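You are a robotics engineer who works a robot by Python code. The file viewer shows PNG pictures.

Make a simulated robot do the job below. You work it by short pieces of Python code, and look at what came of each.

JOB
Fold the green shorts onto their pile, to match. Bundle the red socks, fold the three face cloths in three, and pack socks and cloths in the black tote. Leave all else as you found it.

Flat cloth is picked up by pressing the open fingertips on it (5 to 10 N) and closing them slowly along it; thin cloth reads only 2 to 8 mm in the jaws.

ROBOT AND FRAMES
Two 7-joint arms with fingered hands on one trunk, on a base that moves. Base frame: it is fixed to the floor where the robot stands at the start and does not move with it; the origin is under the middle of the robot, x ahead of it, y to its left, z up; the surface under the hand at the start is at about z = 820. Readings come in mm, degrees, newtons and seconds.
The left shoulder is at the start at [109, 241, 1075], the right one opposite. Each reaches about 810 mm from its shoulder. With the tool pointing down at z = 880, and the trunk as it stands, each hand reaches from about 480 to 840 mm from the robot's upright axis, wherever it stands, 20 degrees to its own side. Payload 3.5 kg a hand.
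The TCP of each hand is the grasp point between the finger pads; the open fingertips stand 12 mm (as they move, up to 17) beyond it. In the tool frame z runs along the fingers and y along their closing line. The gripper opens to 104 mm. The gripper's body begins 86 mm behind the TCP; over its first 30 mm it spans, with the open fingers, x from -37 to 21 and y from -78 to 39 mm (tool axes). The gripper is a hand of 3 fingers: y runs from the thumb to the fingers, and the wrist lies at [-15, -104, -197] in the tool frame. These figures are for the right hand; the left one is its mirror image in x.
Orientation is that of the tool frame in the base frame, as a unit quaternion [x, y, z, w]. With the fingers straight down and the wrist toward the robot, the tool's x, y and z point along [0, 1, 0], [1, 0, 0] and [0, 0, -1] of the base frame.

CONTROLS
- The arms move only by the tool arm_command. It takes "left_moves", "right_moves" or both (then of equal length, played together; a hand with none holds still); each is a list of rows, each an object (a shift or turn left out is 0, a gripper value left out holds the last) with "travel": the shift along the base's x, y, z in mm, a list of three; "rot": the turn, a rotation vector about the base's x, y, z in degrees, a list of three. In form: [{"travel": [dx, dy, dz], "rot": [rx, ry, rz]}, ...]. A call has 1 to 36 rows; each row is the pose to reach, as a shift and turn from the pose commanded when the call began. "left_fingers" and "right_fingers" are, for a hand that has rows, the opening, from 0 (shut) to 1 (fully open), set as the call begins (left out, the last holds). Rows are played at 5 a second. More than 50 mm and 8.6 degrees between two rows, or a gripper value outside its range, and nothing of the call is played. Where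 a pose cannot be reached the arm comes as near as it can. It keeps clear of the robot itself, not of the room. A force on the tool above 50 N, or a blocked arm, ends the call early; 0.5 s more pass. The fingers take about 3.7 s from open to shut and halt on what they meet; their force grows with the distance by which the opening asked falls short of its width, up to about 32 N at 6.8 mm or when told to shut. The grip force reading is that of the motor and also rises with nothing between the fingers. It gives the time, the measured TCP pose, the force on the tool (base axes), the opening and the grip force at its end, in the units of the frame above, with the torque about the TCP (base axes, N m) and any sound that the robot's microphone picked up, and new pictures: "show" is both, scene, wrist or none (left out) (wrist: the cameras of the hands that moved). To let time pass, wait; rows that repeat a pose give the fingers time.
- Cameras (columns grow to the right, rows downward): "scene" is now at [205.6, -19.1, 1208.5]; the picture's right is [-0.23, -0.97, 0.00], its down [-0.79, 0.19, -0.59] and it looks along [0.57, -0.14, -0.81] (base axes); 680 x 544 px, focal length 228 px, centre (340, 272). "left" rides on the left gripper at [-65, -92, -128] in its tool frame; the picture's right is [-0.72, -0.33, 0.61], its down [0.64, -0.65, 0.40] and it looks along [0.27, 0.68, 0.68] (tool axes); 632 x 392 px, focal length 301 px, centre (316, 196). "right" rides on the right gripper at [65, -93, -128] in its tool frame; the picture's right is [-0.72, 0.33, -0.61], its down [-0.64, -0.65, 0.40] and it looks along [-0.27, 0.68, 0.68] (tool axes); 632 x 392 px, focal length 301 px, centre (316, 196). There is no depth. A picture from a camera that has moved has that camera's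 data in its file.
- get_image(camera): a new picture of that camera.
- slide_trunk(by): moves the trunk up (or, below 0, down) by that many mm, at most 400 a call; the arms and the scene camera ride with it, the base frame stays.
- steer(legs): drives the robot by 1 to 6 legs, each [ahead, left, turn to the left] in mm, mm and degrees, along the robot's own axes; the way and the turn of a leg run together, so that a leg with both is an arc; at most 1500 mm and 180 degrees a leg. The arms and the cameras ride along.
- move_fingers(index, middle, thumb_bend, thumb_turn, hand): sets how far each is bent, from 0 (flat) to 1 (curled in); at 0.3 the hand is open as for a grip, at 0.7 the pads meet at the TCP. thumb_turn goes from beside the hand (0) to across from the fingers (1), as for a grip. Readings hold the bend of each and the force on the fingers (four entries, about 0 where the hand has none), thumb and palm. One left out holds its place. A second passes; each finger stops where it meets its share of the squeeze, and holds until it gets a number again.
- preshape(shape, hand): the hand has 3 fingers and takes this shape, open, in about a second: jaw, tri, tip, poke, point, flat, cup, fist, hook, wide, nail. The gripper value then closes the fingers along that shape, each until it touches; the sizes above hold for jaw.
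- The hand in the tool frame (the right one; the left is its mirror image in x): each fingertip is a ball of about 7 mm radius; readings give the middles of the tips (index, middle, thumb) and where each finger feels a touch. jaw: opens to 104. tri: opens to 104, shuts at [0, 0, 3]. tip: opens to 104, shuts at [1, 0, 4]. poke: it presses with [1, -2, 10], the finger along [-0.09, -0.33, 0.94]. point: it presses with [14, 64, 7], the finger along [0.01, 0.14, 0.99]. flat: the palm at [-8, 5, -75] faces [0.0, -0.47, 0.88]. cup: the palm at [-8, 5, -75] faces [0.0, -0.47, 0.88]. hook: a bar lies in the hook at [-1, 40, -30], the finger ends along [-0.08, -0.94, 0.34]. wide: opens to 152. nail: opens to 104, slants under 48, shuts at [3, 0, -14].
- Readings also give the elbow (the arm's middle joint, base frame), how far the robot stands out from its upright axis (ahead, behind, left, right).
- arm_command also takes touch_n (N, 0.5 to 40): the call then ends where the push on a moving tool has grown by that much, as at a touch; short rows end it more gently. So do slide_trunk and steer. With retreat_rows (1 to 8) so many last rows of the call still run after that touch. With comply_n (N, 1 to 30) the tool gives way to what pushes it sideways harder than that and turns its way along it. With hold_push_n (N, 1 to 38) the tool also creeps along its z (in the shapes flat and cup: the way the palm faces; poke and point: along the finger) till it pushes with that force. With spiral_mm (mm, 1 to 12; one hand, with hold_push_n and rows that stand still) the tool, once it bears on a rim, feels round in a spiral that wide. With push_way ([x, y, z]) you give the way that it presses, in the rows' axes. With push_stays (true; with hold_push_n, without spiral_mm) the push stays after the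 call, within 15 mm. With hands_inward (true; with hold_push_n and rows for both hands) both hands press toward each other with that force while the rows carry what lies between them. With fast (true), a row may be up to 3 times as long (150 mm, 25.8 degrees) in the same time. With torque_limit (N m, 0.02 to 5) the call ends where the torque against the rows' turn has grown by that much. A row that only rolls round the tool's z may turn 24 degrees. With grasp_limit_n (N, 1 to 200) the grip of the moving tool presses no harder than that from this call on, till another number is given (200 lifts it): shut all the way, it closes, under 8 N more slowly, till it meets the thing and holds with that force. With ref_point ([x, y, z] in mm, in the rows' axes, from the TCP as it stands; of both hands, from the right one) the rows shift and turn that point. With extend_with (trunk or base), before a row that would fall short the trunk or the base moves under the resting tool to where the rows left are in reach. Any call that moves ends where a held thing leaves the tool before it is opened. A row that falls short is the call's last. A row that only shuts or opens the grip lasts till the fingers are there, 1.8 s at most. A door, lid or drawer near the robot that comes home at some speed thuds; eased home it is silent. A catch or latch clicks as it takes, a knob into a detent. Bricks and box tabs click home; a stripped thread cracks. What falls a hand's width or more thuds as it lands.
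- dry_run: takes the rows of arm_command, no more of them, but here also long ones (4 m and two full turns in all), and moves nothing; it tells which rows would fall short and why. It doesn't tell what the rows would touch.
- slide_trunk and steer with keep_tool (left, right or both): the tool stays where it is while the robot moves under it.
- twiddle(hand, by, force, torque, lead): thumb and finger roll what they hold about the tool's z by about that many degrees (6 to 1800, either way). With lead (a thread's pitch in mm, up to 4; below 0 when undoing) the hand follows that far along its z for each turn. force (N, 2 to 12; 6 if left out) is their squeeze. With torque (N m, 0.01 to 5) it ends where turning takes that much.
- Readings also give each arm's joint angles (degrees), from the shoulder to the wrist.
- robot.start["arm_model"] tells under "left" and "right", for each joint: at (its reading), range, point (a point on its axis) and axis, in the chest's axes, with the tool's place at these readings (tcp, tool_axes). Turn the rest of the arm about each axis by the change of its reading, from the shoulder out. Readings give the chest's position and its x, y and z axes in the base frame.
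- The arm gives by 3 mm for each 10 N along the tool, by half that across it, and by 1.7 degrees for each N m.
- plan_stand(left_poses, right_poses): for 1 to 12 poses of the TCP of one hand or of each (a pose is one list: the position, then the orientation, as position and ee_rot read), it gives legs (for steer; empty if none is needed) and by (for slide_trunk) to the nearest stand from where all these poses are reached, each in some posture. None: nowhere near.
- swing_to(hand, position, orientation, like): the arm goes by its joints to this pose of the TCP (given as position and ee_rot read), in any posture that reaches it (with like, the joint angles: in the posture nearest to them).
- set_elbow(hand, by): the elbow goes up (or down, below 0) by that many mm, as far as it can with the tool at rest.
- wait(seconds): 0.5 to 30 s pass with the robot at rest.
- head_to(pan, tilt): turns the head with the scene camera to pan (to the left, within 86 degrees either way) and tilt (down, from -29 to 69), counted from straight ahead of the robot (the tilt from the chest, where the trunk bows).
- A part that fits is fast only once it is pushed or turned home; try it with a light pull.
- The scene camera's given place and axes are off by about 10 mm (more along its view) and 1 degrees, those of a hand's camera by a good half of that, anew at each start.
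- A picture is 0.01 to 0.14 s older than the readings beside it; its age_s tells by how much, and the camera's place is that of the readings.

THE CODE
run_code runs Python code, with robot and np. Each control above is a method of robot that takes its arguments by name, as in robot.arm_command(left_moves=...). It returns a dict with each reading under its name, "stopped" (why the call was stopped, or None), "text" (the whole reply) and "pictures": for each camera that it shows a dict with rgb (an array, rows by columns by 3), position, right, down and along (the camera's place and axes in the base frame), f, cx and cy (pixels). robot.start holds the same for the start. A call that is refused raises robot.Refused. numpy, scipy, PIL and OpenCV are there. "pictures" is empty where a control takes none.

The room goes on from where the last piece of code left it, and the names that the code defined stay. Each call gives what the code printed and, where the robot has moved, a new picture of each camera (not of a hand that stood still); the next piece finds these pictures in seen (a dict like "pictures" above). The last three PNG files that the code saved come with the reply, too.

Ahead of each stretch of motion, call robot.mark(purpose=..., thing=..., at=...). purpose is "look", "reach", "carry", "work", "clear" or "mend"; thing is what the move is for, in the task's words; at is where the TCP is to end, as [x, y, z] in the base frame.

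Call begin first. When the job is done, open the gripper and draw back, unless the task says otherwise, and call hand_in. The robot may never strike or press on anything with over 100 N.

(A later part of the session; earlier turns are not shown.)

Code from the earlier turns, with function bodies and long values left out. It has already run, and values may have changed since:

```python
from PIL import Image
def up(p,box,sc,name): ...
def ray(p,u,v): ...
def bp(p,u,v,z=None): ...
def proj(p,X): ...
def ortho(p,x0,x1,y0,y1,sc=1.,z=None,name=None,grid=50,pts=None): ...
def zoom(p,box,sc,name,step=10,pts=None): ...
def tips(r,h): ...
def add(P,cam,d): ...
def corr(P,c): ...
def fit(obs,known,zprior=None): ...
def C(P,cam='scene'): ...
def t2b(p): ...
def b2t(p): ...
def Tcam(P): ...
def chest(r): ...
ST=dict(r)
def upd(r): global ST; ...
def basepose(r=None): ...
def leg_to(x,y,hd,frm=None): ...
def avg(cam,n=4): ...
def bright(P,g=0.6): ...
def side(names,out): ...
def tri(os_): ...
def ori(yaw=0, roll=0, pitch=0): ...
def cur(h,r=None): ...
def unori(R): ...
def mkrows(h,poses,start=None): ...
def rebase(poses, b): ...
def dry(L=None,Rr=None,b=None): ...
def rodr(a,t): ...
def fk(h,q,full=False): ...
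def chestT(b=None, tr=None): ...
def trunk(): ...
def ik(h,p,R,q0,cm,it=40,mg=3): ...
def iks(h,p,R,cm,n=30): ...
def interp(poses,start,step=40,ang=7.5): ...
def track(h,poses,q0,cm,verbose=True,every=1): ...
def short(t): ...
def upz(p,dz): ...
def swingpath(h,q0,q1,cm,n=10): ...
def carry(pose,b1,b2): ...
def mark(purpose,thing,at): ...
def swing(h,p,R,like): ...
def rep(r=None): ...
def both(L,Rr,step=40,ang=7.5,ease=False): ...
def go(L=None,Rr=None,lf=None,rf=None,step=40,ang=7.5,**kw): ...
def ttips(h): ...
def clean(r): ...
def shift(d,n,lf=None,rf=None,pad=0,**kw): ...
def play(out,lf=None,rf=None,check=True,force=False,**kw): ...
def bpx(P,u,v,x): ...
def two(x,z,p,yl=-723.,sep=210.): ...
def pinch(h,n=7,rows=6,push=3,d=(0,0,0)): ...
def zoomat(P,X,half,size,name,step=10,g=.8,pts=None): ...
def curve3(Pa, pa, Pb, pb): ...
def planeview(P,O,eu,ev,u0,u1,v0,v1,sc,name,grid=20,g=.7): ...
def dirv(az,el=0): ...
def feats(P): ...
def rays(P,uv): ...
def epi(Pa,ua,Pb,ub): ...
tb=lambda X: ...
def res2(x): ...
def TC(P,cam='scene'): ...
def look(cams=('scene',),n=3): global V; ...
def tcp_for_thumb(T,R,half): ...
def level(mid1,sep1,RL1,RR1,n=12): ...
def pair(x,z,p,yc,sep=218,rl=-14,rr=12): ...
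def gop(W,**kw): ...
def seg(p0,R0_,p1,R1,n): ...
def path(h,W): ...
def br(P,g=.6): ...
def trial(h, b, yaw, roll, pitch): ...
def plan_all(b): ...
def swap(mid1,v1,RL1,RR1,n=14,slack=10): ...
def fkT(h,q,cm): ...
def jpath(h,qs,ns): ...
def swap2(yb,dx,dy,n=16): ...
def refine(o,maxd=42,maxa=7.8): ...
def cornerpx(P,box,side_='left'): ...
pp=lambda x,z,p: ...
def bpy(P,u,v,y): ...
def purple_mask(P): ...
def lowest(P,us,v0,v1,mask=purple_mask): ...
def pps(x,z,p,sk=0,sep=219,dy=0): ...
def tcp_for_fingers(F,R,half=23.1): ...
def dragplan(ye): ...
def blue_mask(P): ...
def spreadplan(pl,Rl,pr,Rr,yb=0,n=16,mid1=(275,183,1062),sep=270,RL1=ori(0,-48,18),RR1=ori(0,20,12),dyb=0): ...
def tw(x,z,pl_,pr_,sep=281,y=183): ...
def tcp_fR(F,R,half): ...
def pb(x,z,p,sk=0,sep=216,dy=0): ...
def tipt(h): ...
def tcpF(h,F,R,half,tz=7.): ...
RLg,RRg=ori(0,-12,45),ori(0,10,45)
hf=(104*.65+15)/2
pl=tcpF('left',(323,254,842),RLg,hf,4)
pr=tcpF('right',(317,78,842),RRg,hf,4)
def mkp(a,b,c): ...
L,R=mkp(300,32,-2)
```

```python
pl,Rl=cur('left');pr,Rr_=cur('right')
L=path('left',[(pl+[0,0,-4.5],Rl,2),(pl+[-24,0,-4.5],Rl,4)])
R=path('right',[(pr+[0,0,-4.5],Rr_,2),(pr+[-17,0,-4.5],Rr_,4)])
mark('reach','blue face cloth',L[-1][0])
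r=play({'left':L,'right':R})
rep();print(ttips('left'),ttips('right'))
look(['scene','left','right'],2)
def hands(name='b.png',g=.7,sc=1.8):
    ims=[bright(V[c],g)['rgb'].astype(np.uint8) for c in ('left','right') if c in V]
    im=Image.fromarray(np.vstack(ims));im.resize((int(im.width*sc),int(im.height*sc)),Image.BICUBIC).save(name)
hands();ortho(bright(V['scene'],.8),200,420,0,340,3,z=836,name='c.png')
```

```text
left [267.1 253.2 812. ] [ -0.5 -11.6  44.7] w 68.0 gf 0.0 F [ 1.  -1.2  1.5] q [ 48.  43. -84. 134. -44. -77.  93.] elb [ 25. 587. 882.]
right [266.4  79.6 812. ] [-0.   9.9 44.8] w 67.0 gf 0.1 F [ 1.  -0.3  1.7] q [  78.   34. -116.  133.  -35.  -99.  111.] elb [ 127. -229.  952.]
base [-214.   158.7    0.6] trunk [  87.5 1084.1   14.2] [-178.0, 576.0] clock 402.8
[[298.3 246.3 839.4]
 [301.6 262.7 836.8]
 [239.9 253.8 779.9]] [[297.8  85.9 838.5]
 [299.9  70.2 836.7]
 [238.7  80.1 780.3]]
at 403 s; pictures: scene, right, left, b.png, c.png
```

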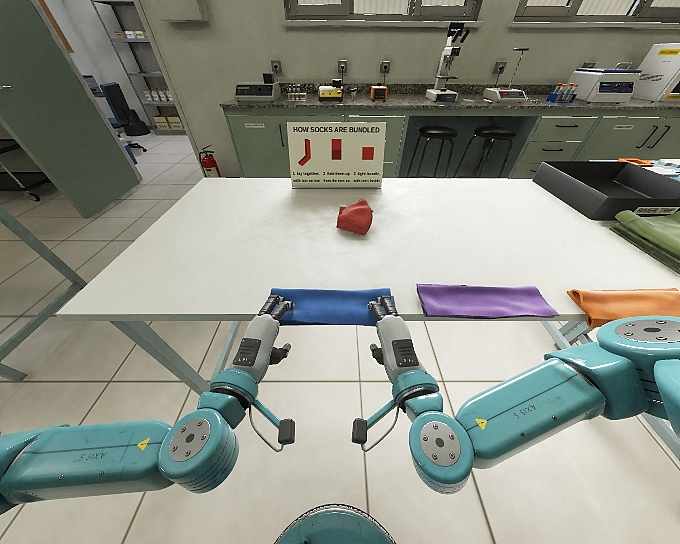

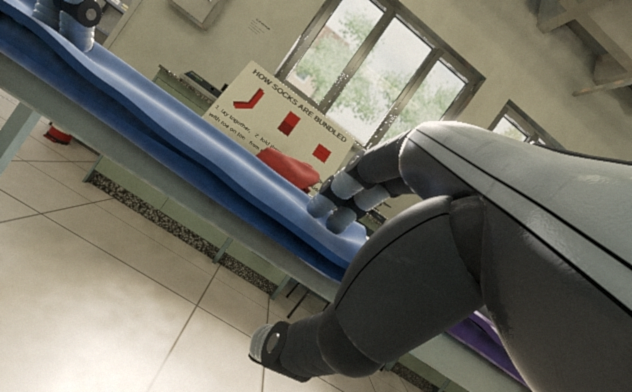

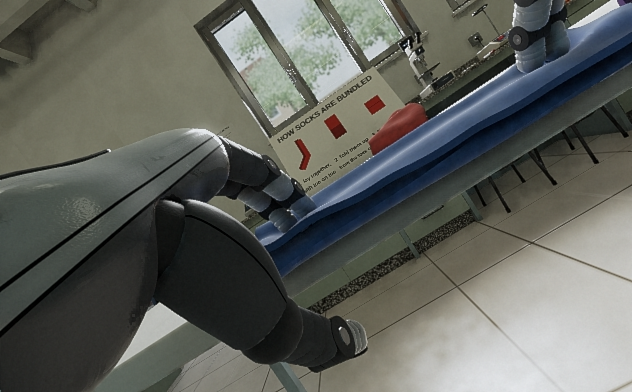

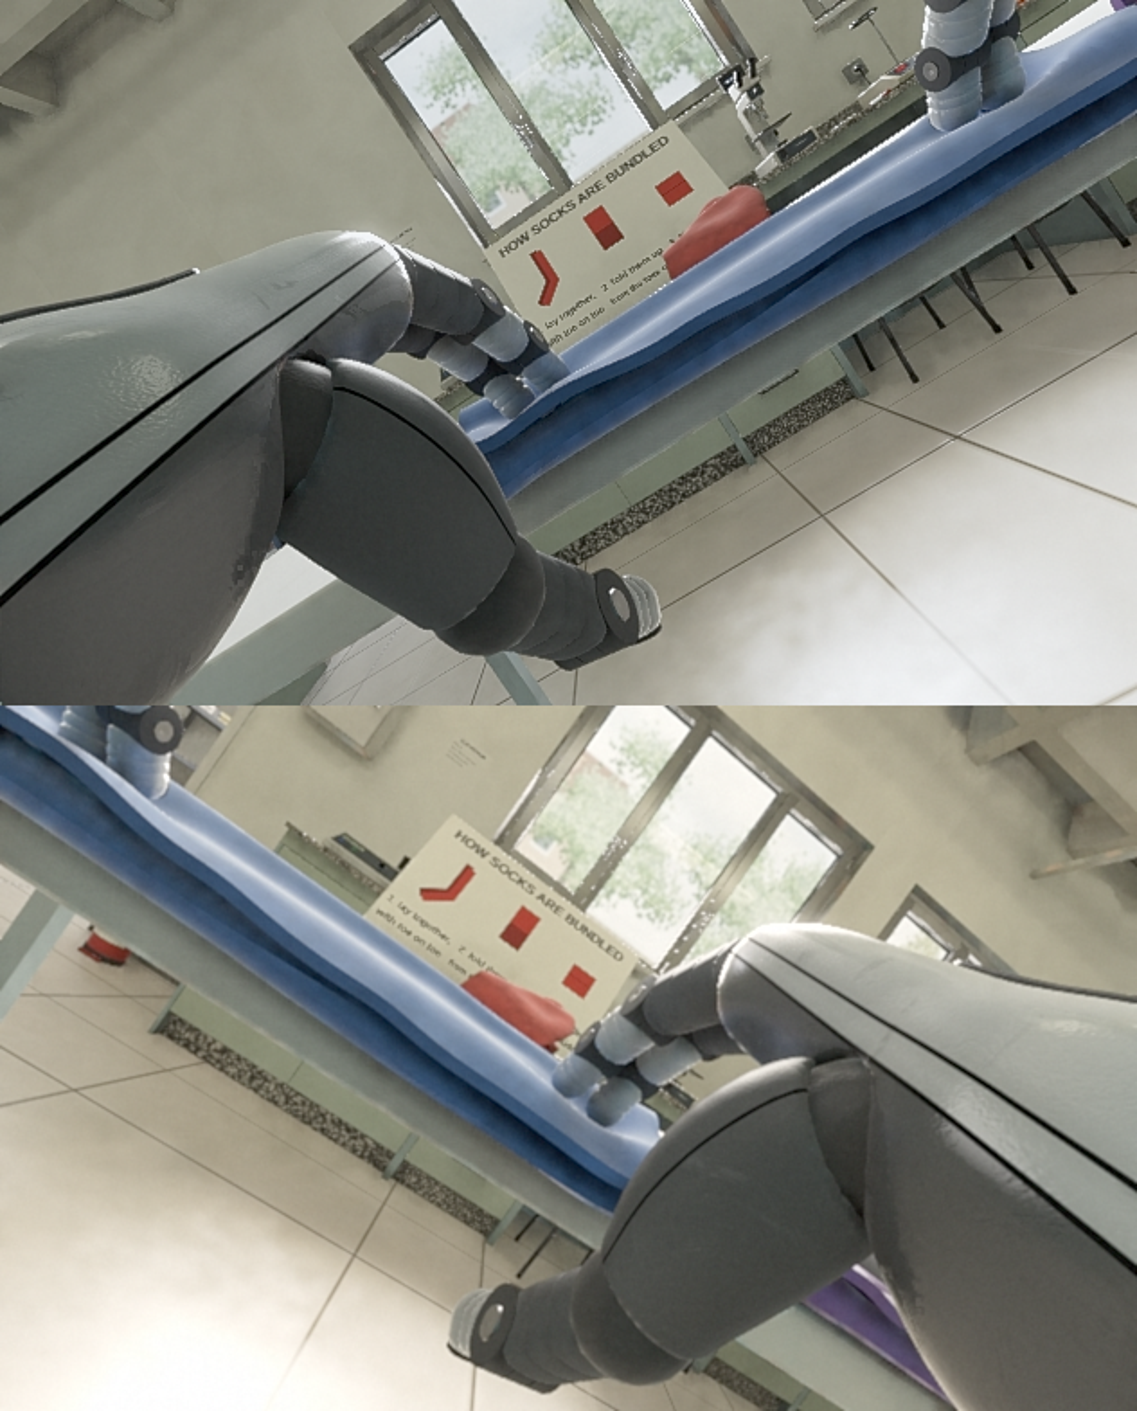

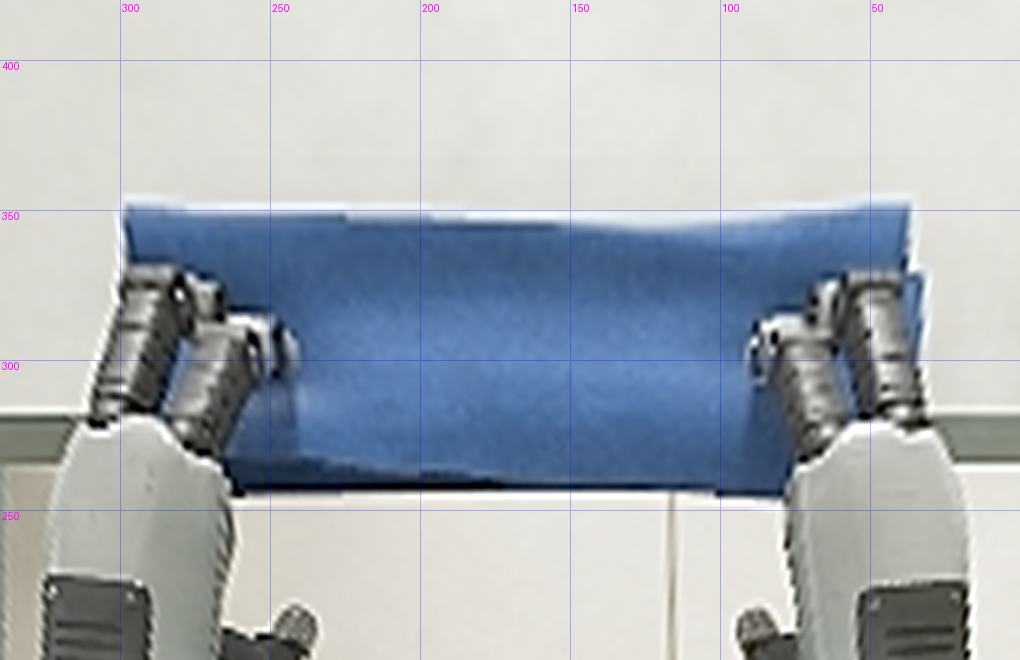

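```python
def pinch(gap=29.,n=11,lift=(4,0,16)):
    o={}
    for h in ('left','right'):
        p,R=cur(h);y=R.as_matrix()[:,1]
        q=p+y*gap+[-1,0,0]
        o[h]=path(h,[(q,R,n),(q+[0,0,1],R,2),(q+np.array(lift),R,2)])
    return play(o,lf=0,rf=0)
mark('reach','blue face cloth',cur('left')[0]+[20,0,20])
r=pinch()
rep();print(ttips('left'),ttips('right'))
look(['scene','left','right'],2);hands()
```

```text
left [290.6 252.  847.7] [ -0.3 -11.8  44.6] w 0.0 gf 32.2 F [ 0.3 -0.4 -0.6] q [ 54.  43. -81. 136. -35. -78.  90.] elb [ 46. 585. 896.]
right [290.2  79.9 848.1] [-0.1 10.  44.7] w 0.0 gf 32.0 F [0.2 0.2 0.4] q [  83.   36. -112.  135.  -27.  -97.  108.] elb [ 135. -236.  977.]
base [-214.   158.7    0.6] trunk [  87.6 1083.9   14.2] [-178.0, 576.0] clock 406.4
[[297.2 245.4 849.2]
 [298.7 261.1 848.9]
 [283.7 250.6 836.7]] [[297.3  87.9 849.4]
 [299.3  75.1 849.2]
 [283.4  82.2 838.5]]
at 406 s; pictures: scene, right, left, b.png
```

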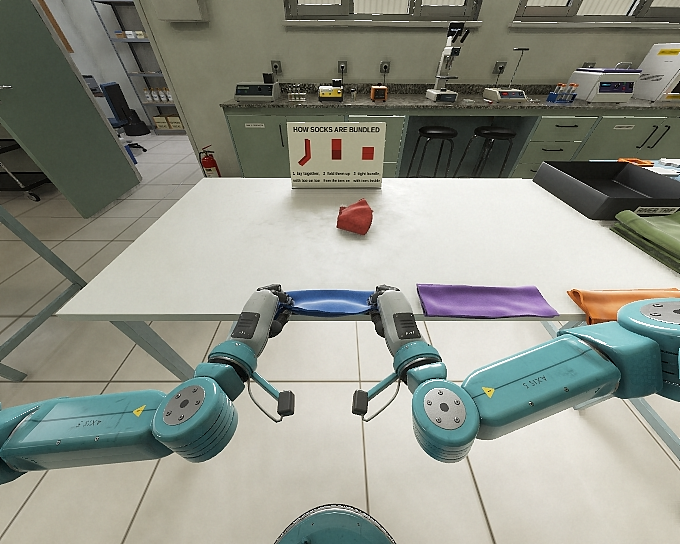

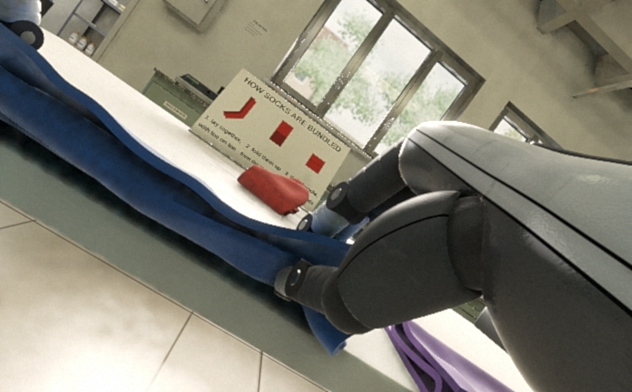

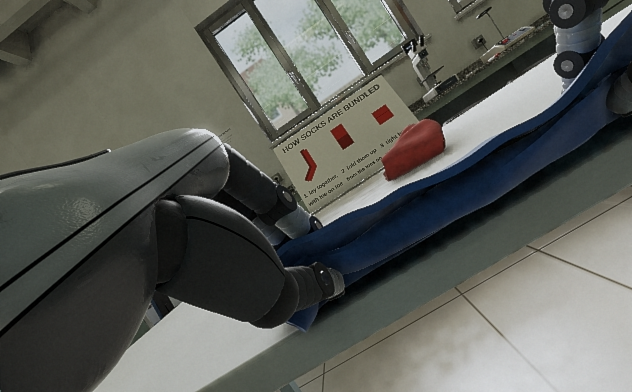

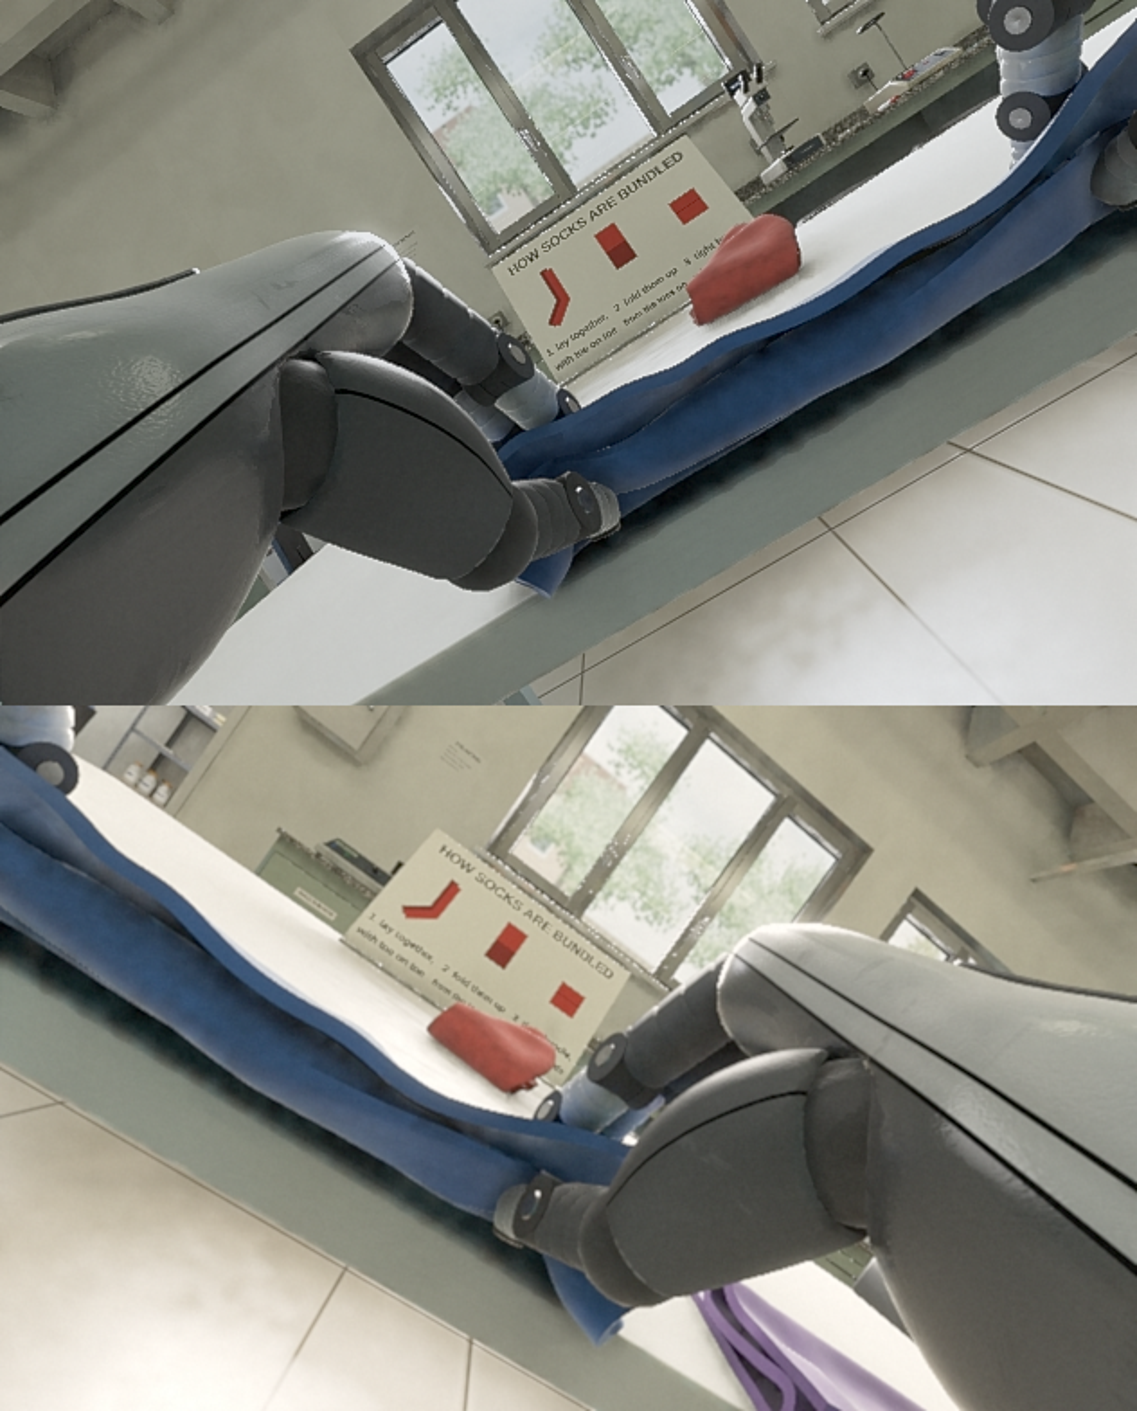

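```python
B=(55,-740,-4);YC=-838
sep=np.linalg.norm(cur('left')[0]-cur('right')[0]);print(sep)
def tp(x,z,p,yc=None,s=None): return pair(x,z,p,YC if yc is None else yc,sep if s is None else s,-12,10)
cL,cR=[carry(q,B,basepose()) for q in tp(720,1005,28)]
print(cL[0],unori(cL[1]),cR[0],unori(cR[1]))
pl,Rl=cur('left');pr,Rr_=cur('right')
o=both([(pl+[22,0,50],ori(0,-12,38)),cL],[(pr+[22,0,50],ori(0,10,38)),cR],step=[28,42])
print(short(dry(o['left'],o['right'])))
print([k for k in ST.keys()])
for h,i in (('left',0),('right',1)):
    q0=ST[h+'_joints'] if h+'_joints' in ST else None
    print(q0)
```

```text
172.11693699342902
[ 449.8  199.8 1005. ] [  4.6 -12.   28. ] [ 463.5   28.2 1005. ] [ 4.6 10.  28. ]
every row is in reach
['stopped', 'text', 'clock', 'left_position', 'left_ee_rot', 'left_ft_force', 'left_torque', 'left_width', 'left_gripper_force', 'left_shape', 'left_bend', 'left_finger forces', 'left_fingertips', 'left_joint angles', 'left_elbow', 'right_position', 'right_ee_rot', 'right_ft_force', 'right_torque', 'right_width', 'right_gripper_force', 'right_shape', 'right_bend', 'right_finger forces', 'right_fingertips', 'right_joint angles', 'right_elbow', "left joints allow a turn about the tool's z of", "right joints allow a turn about the tool's z of", 'trunk travel left (down, up)', 'robot x, y, heading', 'stands out', 'chest position', 'chest axes', 'head pan, tilt', 'pictures']
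None
None
at 406 s; pictures: scene
```

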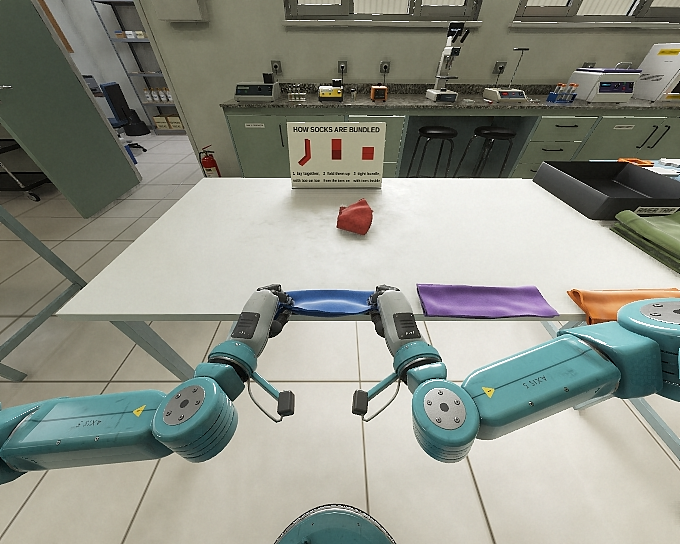

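```python
cm=chestT()
for h,i in (('left',0),('right',1)):
    q,w=track(h,o[h],ST[h+'_joint angles'],cm,every=3)
    W=[tp(720,1005,28)[i],tp(800,985,27)[i],tp(880,940,26)[i],tp(885,900,24)[i],tp(865,865,20)[i],tp(840,845,14)[i]]
    track(h,W,q,chestT(B))
print(ST['stands out'])
```

```text
l 0 [301.6 252.  872.7] [ -0.1 -11.9  41.3] [ 58.5  42.2 -76.5 138.  -23.  -80.3  85.8] err 0 0 elb [ 63.  583.2 910.2]
l 3 [367.5 231.1 940.6] [  1.9 -12.1  34. ] [ 73.7  32.7 -65.9 127.5   4.1 -84.9  77.7] err 0 0 elb [126.2 542.9 952.9]
l 6 [ 449.8  199.8 1005. ] [  4.6 -12.   28. ] [ 87.3  19.4 -60.5 102.4  18.7 -83.8  69.7] err 0 0 elb [ 174.3  479.1 1007.4]
l 0 [ 720.  -751.9 1005. ] [  0. -12.  28.] [ 87.4  19.3 -60.6 102.3  18.6 -83.8  69.7] err 0 0 elb [ 467.5 -451.6 1007.5]
l 1 [ 800.  -751.9  985. ] [ -0. -12.  27.] [ 89.2  14.5 -61.   80.1  20.2 -68.   63.6] err 0 0 elb [ 473.  -476.6 1015. ]
l 2 [ 880.  -751.9  940. ] [  0. -12.  26.] [ 92.2   3.3 -61.8  45.3  23.7 -46.3  54.6] err 0 0 elb [ 476.  -536.  1029.4]
l 3 [ 885.  -751.9  900. ] [  0. -12.  24.] [ 90.7   0.3 -62.3  37.2  24.6 -40.9  53. ] err 0 0 elb [ 472.6 -551.8 1021.3]
l 4 [ 865.  -751.9  865. ] [ -0. -12.  20.] [ 87.    2.5 -62.7  42.9  24.8 -44.7  54.5] err 0 0 elb [ 469.7 -540.  1002. ]
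l 5 [ 840.  -751.9  845. ] [  0. -12.  14.] [ 85.1   4.5 -62.3  48.3  28.5 -51.1  53.7] err 0 0 elb [ 468.  -529.7  992.6]
r 0 [301.2  79.9 873.1] [-0.1 10.  41.4] [  87.7   37.5 -106.6  137.5  -16.9  -94.7  106.3] err 0 0 elb [ 139.7 -240.8  998.2]
r 3 [372.7  59.2 940.9] [ 1.9  9.9 34. ] [101.1  44.6 -94.8 129.5  11.8 -75.   97.8] err 0 0 elb [ 131.3 -270.5 1063.7]
r 6 [ 463.5   28.2 1005. ] [ 4.6 10.  28. ] [112.5  44.1 -92.  105.8  38.9 -54.3  77.9] err 0 0 elb [ 131.3 -268.2 1112. ]
r 0 [ 720.  -924.1 1005. ] [ 0. 10. 28.] [112.5  44.2 -92.  105.9  38.9 -54.3  77.8] err 0 0 elb [  365.1 -1192.9  1111.9]
r 1 [ 800.  -924.1  985. ] [ 0. 10. 27.] [110.2  33.3 -93.9  81.9  44.3 -42.7  68.8] err 0 0 elb [  400.9 -1147.3  1105.1]
r 2 [ 880.  -924.1  940. ] [-0. 10. 26.] [105.6  16.1 -97.1  45.3  62.8 -27.2  47.1] err 0 0 elb [  438.  -1064.3  1082.3]
r 3 [ 885.  -924.1  900. ] [ 0. 10. 24.] [101.6  12.1 -96.7  36.7  69.1 -24.4  39. ] err 0 0 elb [  442.2 -1043.4  1061.5]
r 4 [ 865.  -924.1  865. ] [ 0. 10. 20.] [100.1  15.  -98.5  43.   65.8 -26.4  44.9] err 0 0 elb [  438.3 -1058.5  1053. ]
r 5 [ 840.  -924.1  845. ] [-0. 10. 14.] [100.1  17.6 -98.9  48.6  68.1 -31.7  45.2] err 0 0 elb [  434.7 -1072.   1053.2]
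[530.0, 240.0, 490.0, 470.0]
at 406 s; pictures: none, as the robot has not moved
```

```python
mark('carry','blue face cloth',tp(840,845,14)[0][0])
r=play(o)
rep()
look(['scene','left','right'],2);hands()
```

```text
left [ 449.5  200.2 1004.3] [  4.6 -12.4  28.3] w 0.0 gf 31.6 F [ 0.  -2.4  0.1] q [ 87.  20. -60. 103.  18. -84.  70.] elb [ 174.  480. 1004.]
right [ 463.1   28.6 1004.8] [ 4.7 10.2 28.3] w 0.0 gf 32.0 F [0.  1.4 0.6] q [111.  44. -90. 106.  38. -54.  77.] elb [ 131. -269. 1107.]
base [-214.   158.7    0.6] trunk [  87.8 1083.6   14.3] [-178.0, 576.0] clock 408.9
at 409 s; pictures: scene, right, left, b.png
```

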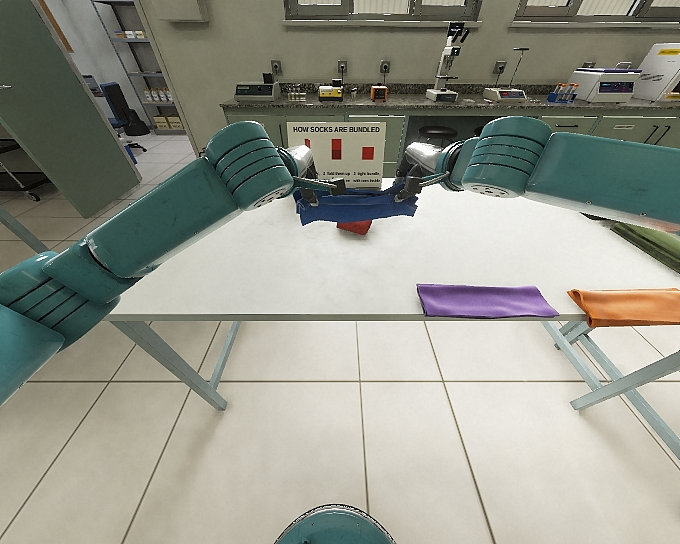

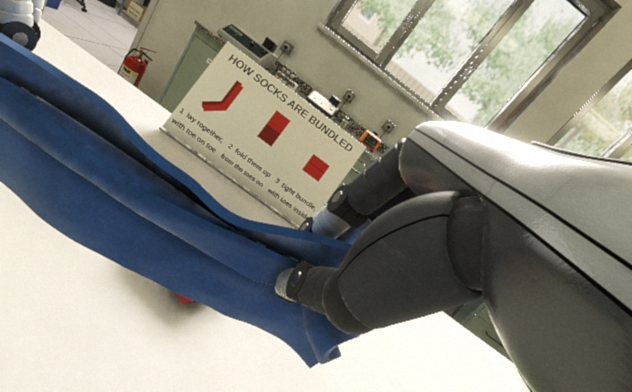

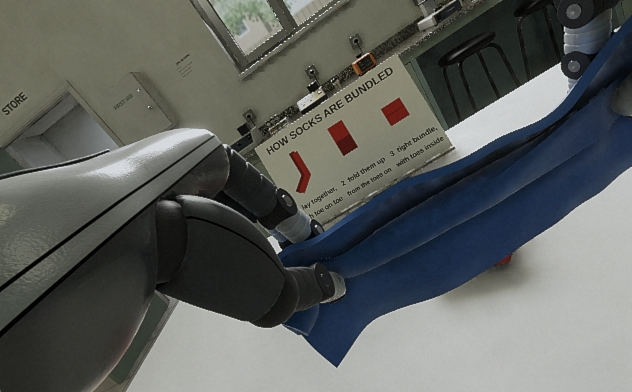

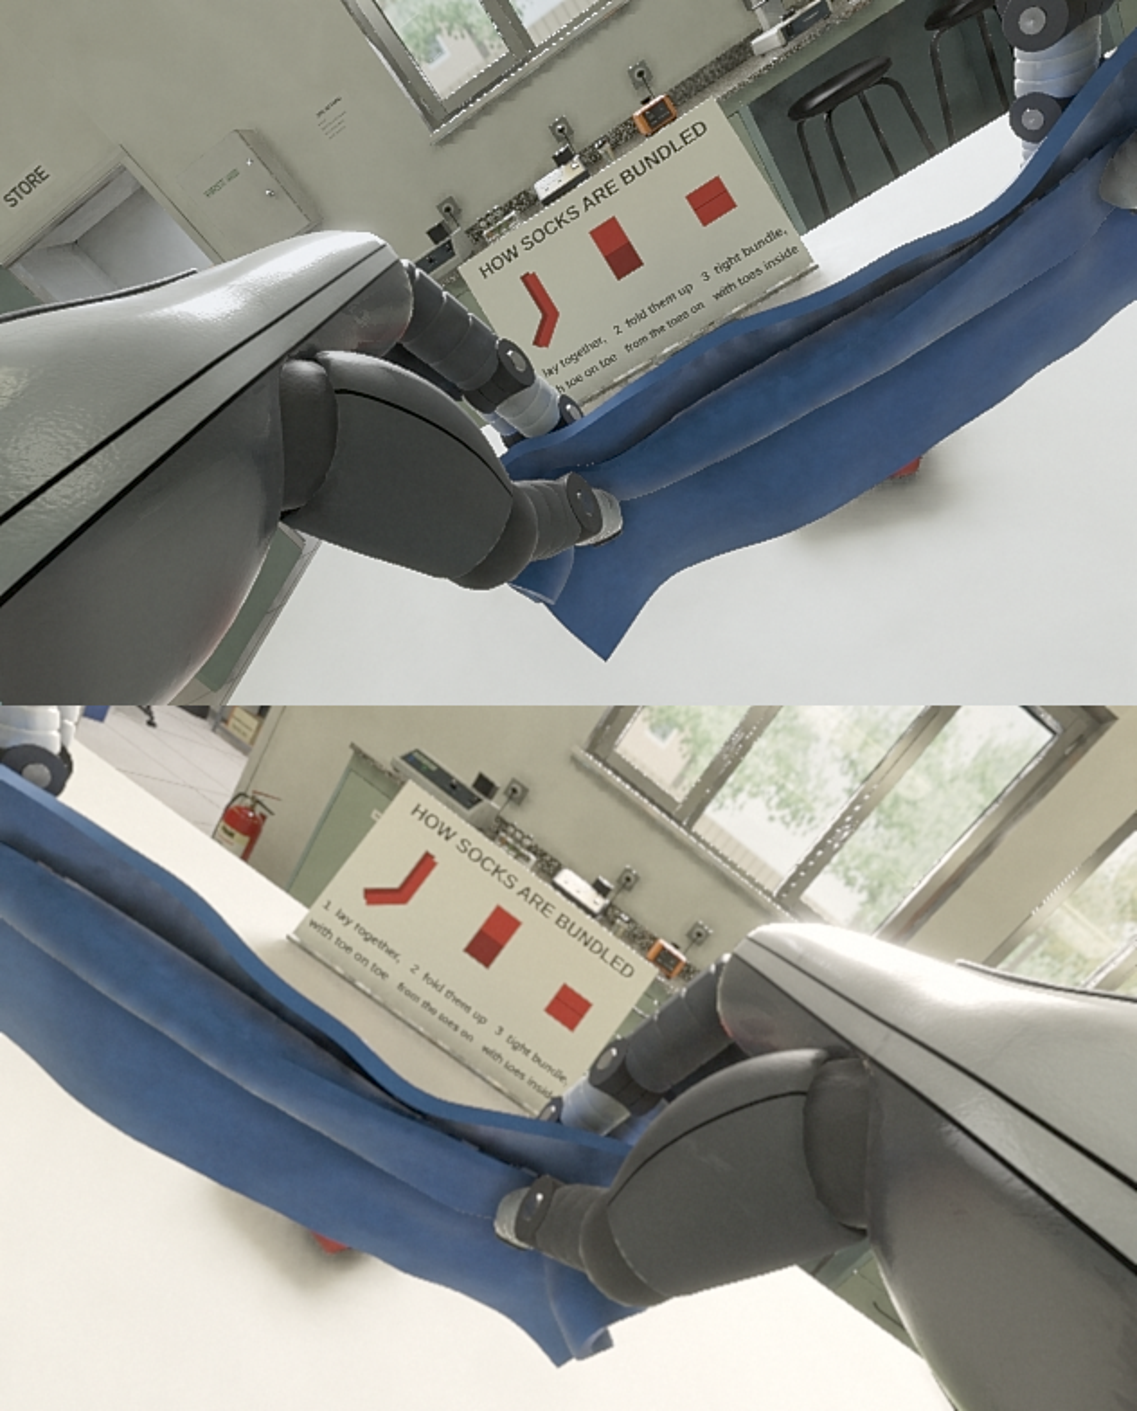

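```python
B=(50,-740,-4)
mark('carry','blue face cloth',tp(840,845,14)[0][0])
r=upd(robot.steer(legs=[leg_to(*B)]));print(clean(r));rep()
look(['scene','left','right'],3);hands()
Image.fromarray(bright(V['scene'],.7)['rgb'].astype(np.uint8)).crop((140,60,580,400)).resize((1320,1020),Image.BICUBIC).save('a.png')
```

```text
[]
left [ 710.4 -768.3 1004.4] [ -0.2 -12.3  28.4] w 0.0 gf 32.1 F [ 0.2 -2.1  0.1] q [ 87.  20. -60. 103.  18. -84.  70.] elb [ 459. -466. 1004.]
right [ 709.5 -940.9 1004.6] [-0.3 10.2 28.3] w 0.0 gf 32.3 F [0.2 2.1 0.3] q [111.  44. -90. 106.  38. -54.  77.] elb [  353. -1209.  1107.]
base [  48.9 -754.7   -4.3] trunk [  84.4 1083.6   14.2] [-178.0, 577.0] clock 414.1
at 414 s; pictures: scene, right, left, b.png, a.png
```

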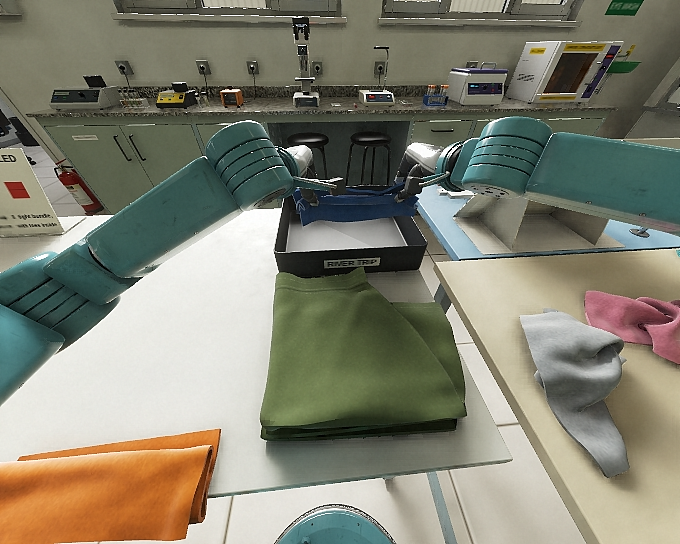

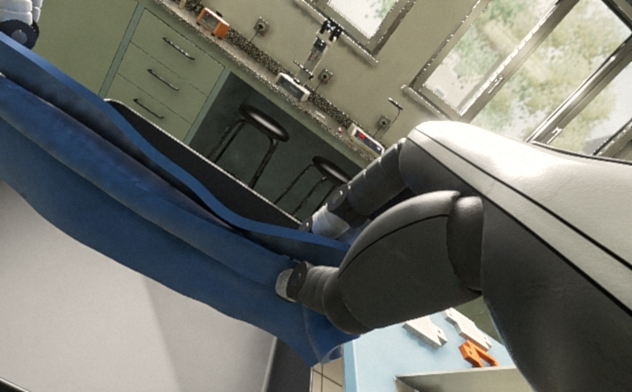

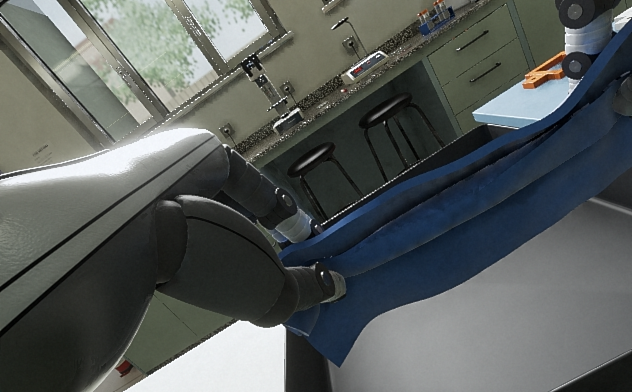

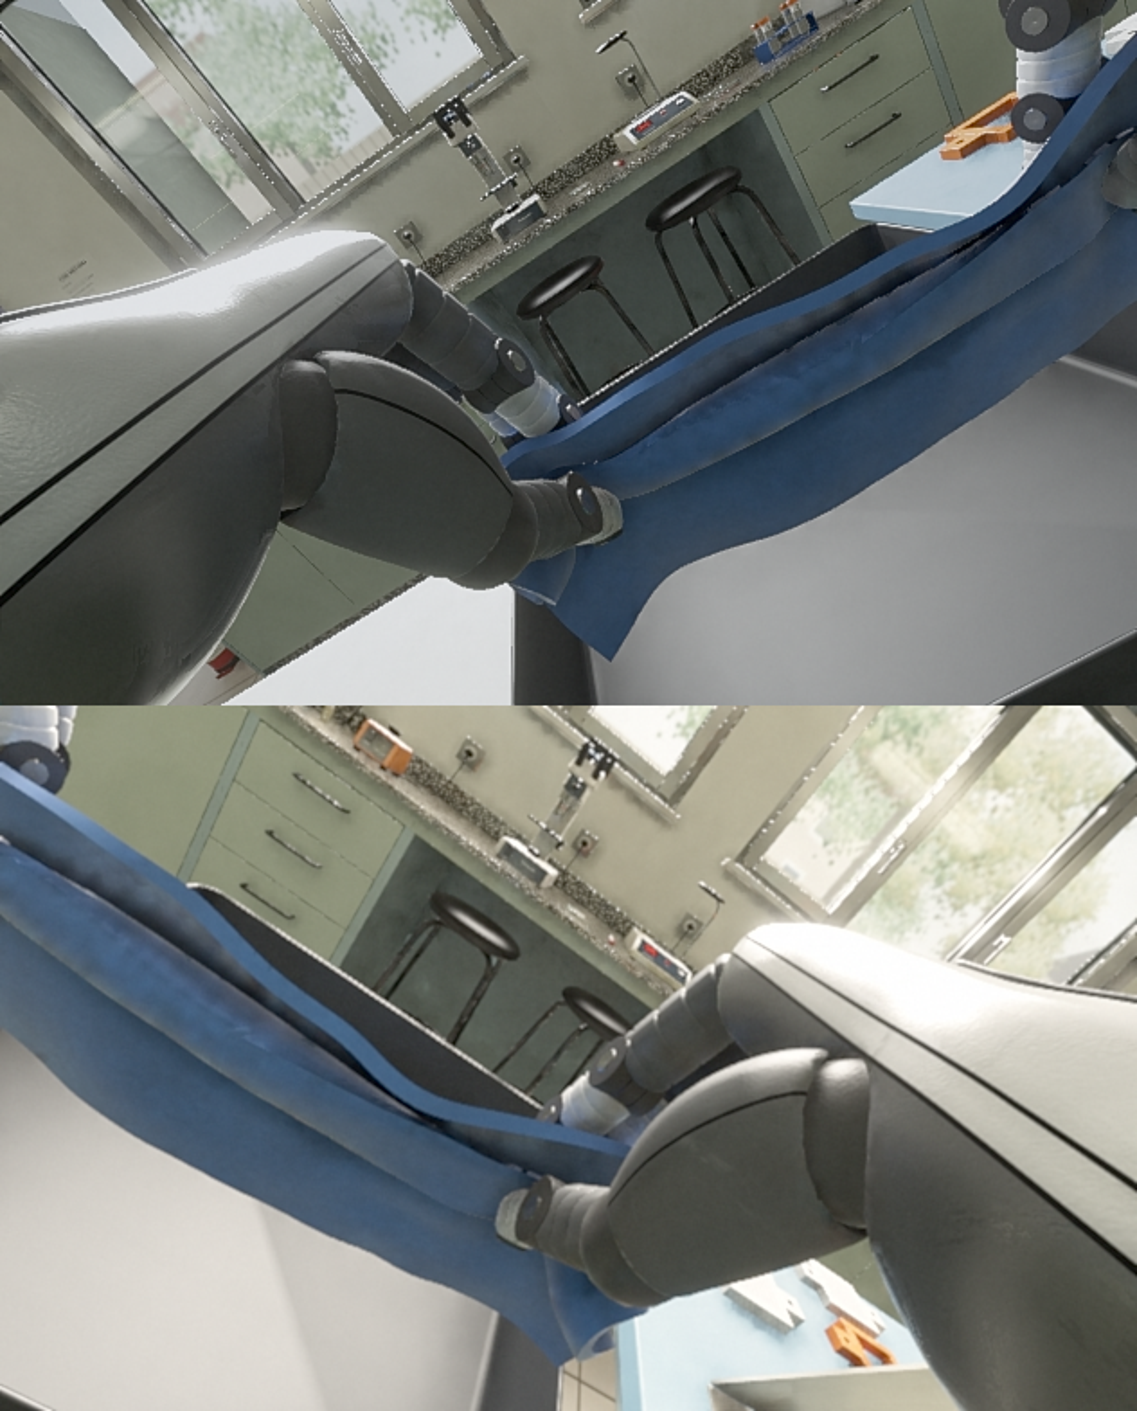

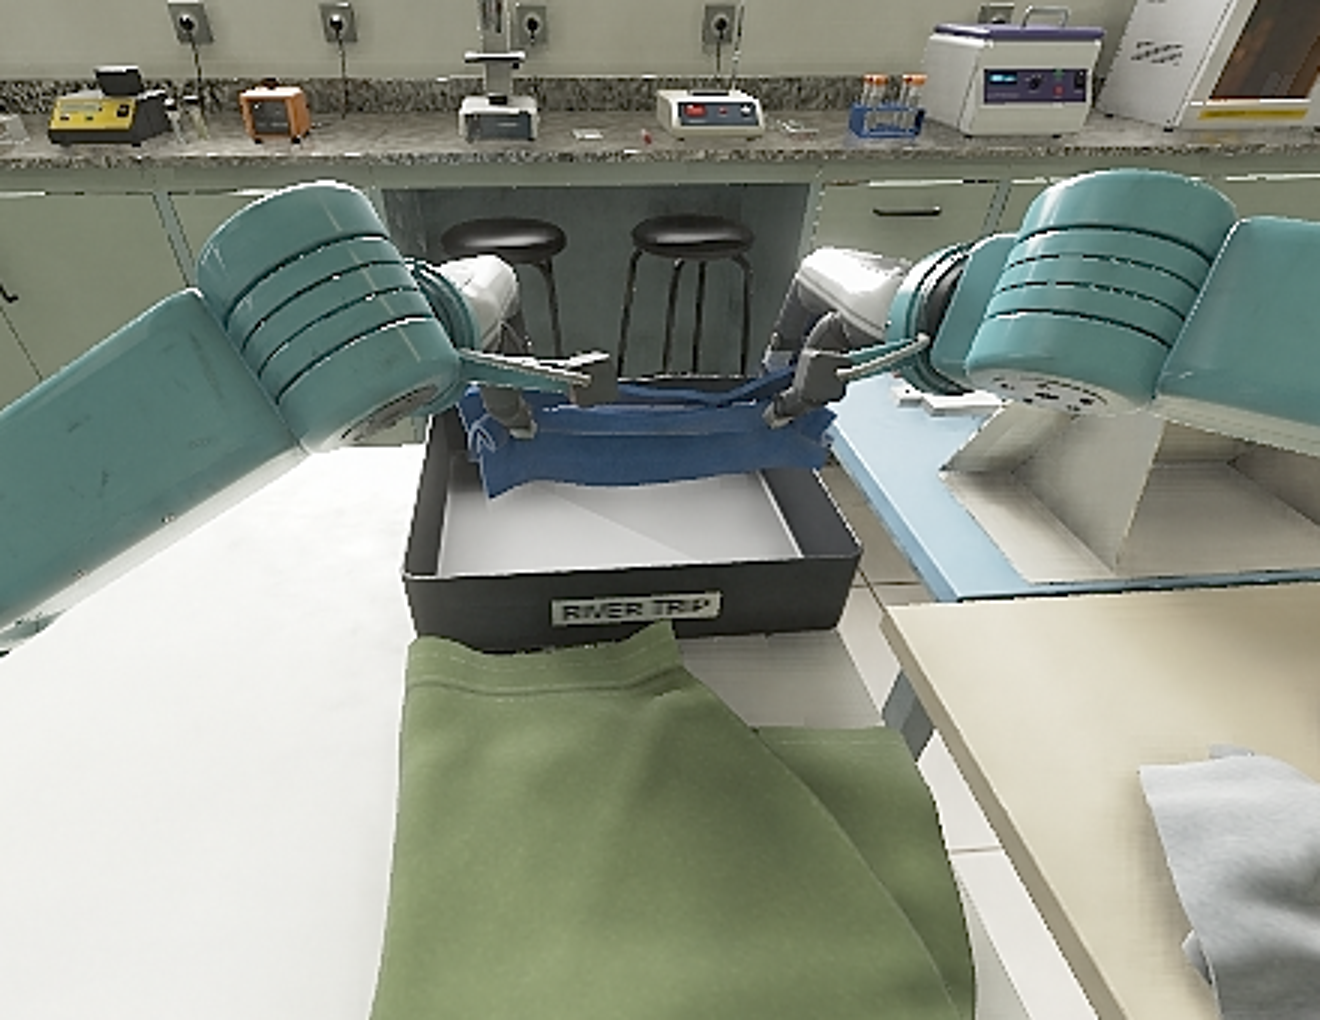

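```python
S=V['scene']
for z in (895,901,907):
    print(z,bp(S,275,252.3,z),bp(S,427.3,243,z),bp(V['right'],105.5,99.5,z),bp(V['left'],484.5,125.5,z))
print('floor',bp(S,287,251,826),bp(S,406,245,826),bp(S,290,215,826),bp(S,393,217,826))
ims=[ortho(bright(V[c],.6),600,1050,-1080,-620,1.3,z=901,name=c[0]+'_o.png') for c in ('scene','left','right')]
Image.fromarray(np.hstack([np.array(Image.open(c+'_o.png')) for c in 'slr'])).save('c.png')
import os
for c in 'slr': os.remove(c+'_o.png')
print('left low corner',tri([(S,(303.5,226)),(V['left'],(339,367))]))
print('right low corner',tri([(S,(413.5,216)),(V['right'],(312,367))]))
```

```text
895 [ 673. -675.  895.] [  678.5 -1022.6   895. ] [ 980.5 -665.   895. ] [  995.8 -1023.3   895. ]
901 [ 665.3 -677.   901. ] [  670.7 -1018.1   901. ] [ 967.4 -672.5  901. ] [  982.1 -1016.5   901. ]
907 [ 657.6 -679.1  907. ] [  662.9 -1013.5   907. ] [ 954.3 -680.   907. ] [  968.5 -1009.7   907. ]
floor [ 764.6 -683.1  826. ] [  764.1 -1012.3   826. ] [ 957.3 -677.7  826. ] [  916.7 -1014.9   826. ]
left low corner (array([ 702.9, -741.8,  939.4]), [0.34190001006770365, 1.2032978071165692])
right low corner (array([ 705.7, -985.9,  951.4]), [0.07794662579939296, 0.27548943686733574])
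at 414 s; pictures: c.png
```

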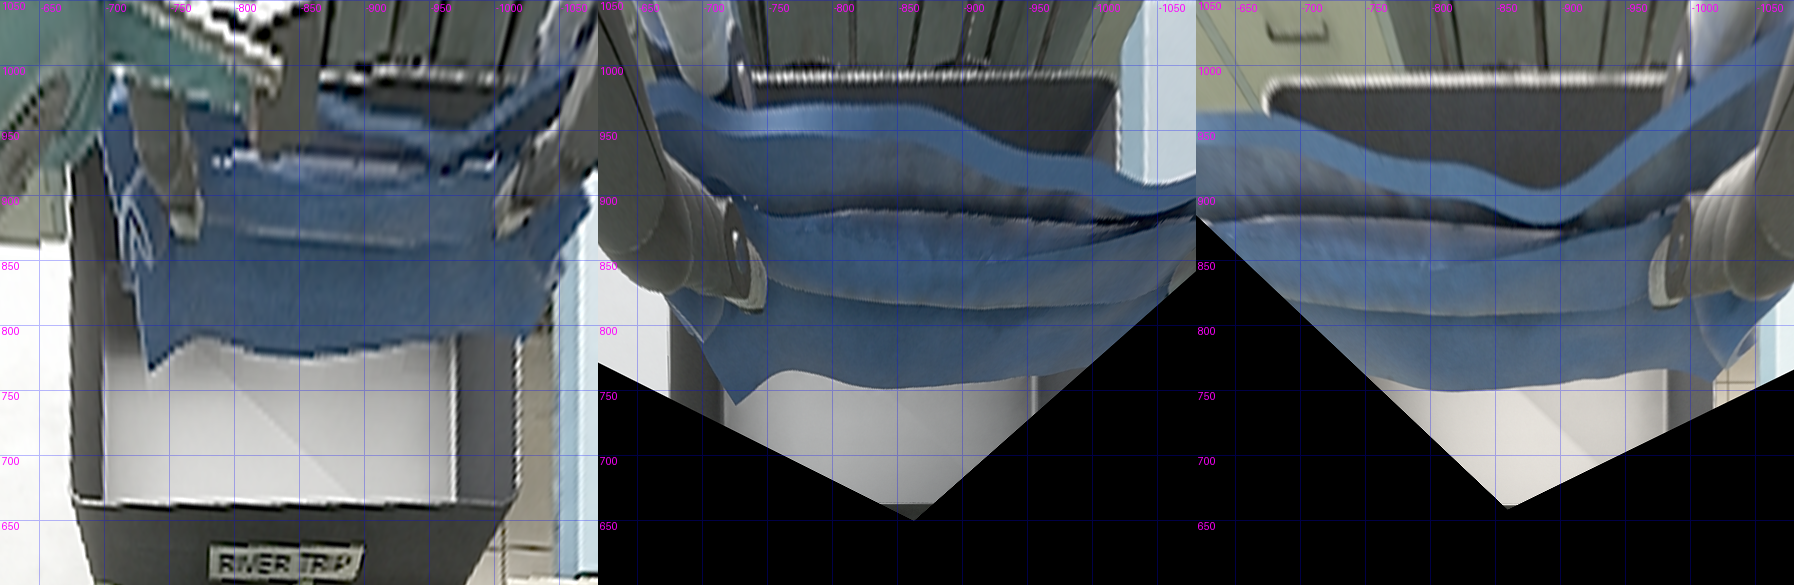

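```python
YC=-847;sep=171
W=[tp(800,990,28),tp(872,945,27),tp(893,898,26),tp(877,884,24),tp(858,872,22),tp(842,859,20),tp(832,849,18)]
o=both([w[0] for w in W],[w[1] for w in W],step=[42,36,26,12,12,12,8])
print(len(o['left']),short(dry(o['left'],o['right'])))
```

```text
16 every row is in reach
at 414 s; pictures: scene
```

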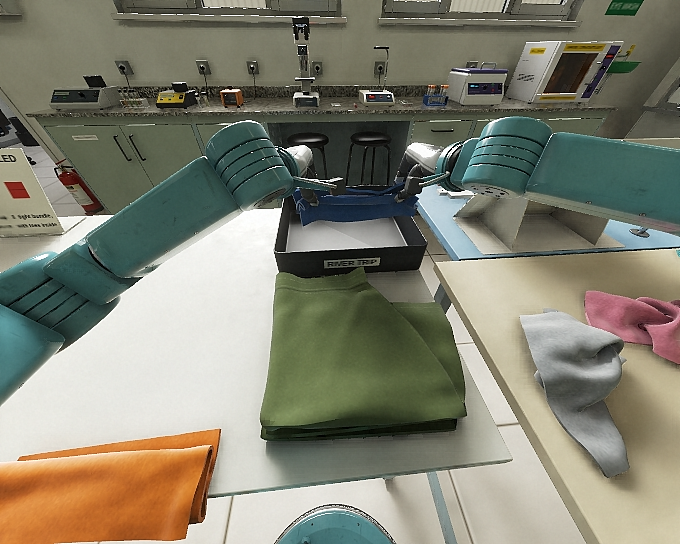

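```python
mark('carry','blue face cloth',W[-1][0][0])
r=play(o)
rep()
look(['scene','left','right'],3);hands()
Image.fromarray(bright(V['scene'],.7)['rgb'].astype(np.uint8)).crop((240,140,460,310)).resize((1320,1020),Image.BICUBIC).save('a.png')
```

```text
left [ 832.1 -762.6  849.1] [  0.1 -12.   18. ] w 0.0 gf 32.2 F [ 0.3 -1.3  1.2] q [ 85.   8. -66.  54.  25. -50.  60.] elb [ 460. -527.  988.]
right [ 832.3 -933.3  849.7] [-0.  10.1 18.5] w 0.0 gf 32.0 F [0.2 0.3 1.5] q [ 88.  18. -72.  53.  45. -39.  42.] elb [  414. -1090.  1005.]
base [  48.9 -755.1   -4.3] trunk [  84.4 1083.6   14.2] [-178.0, 577.0] clock 418.9
at 419 s; pictures: scene, right, left, b.png, a.png
```

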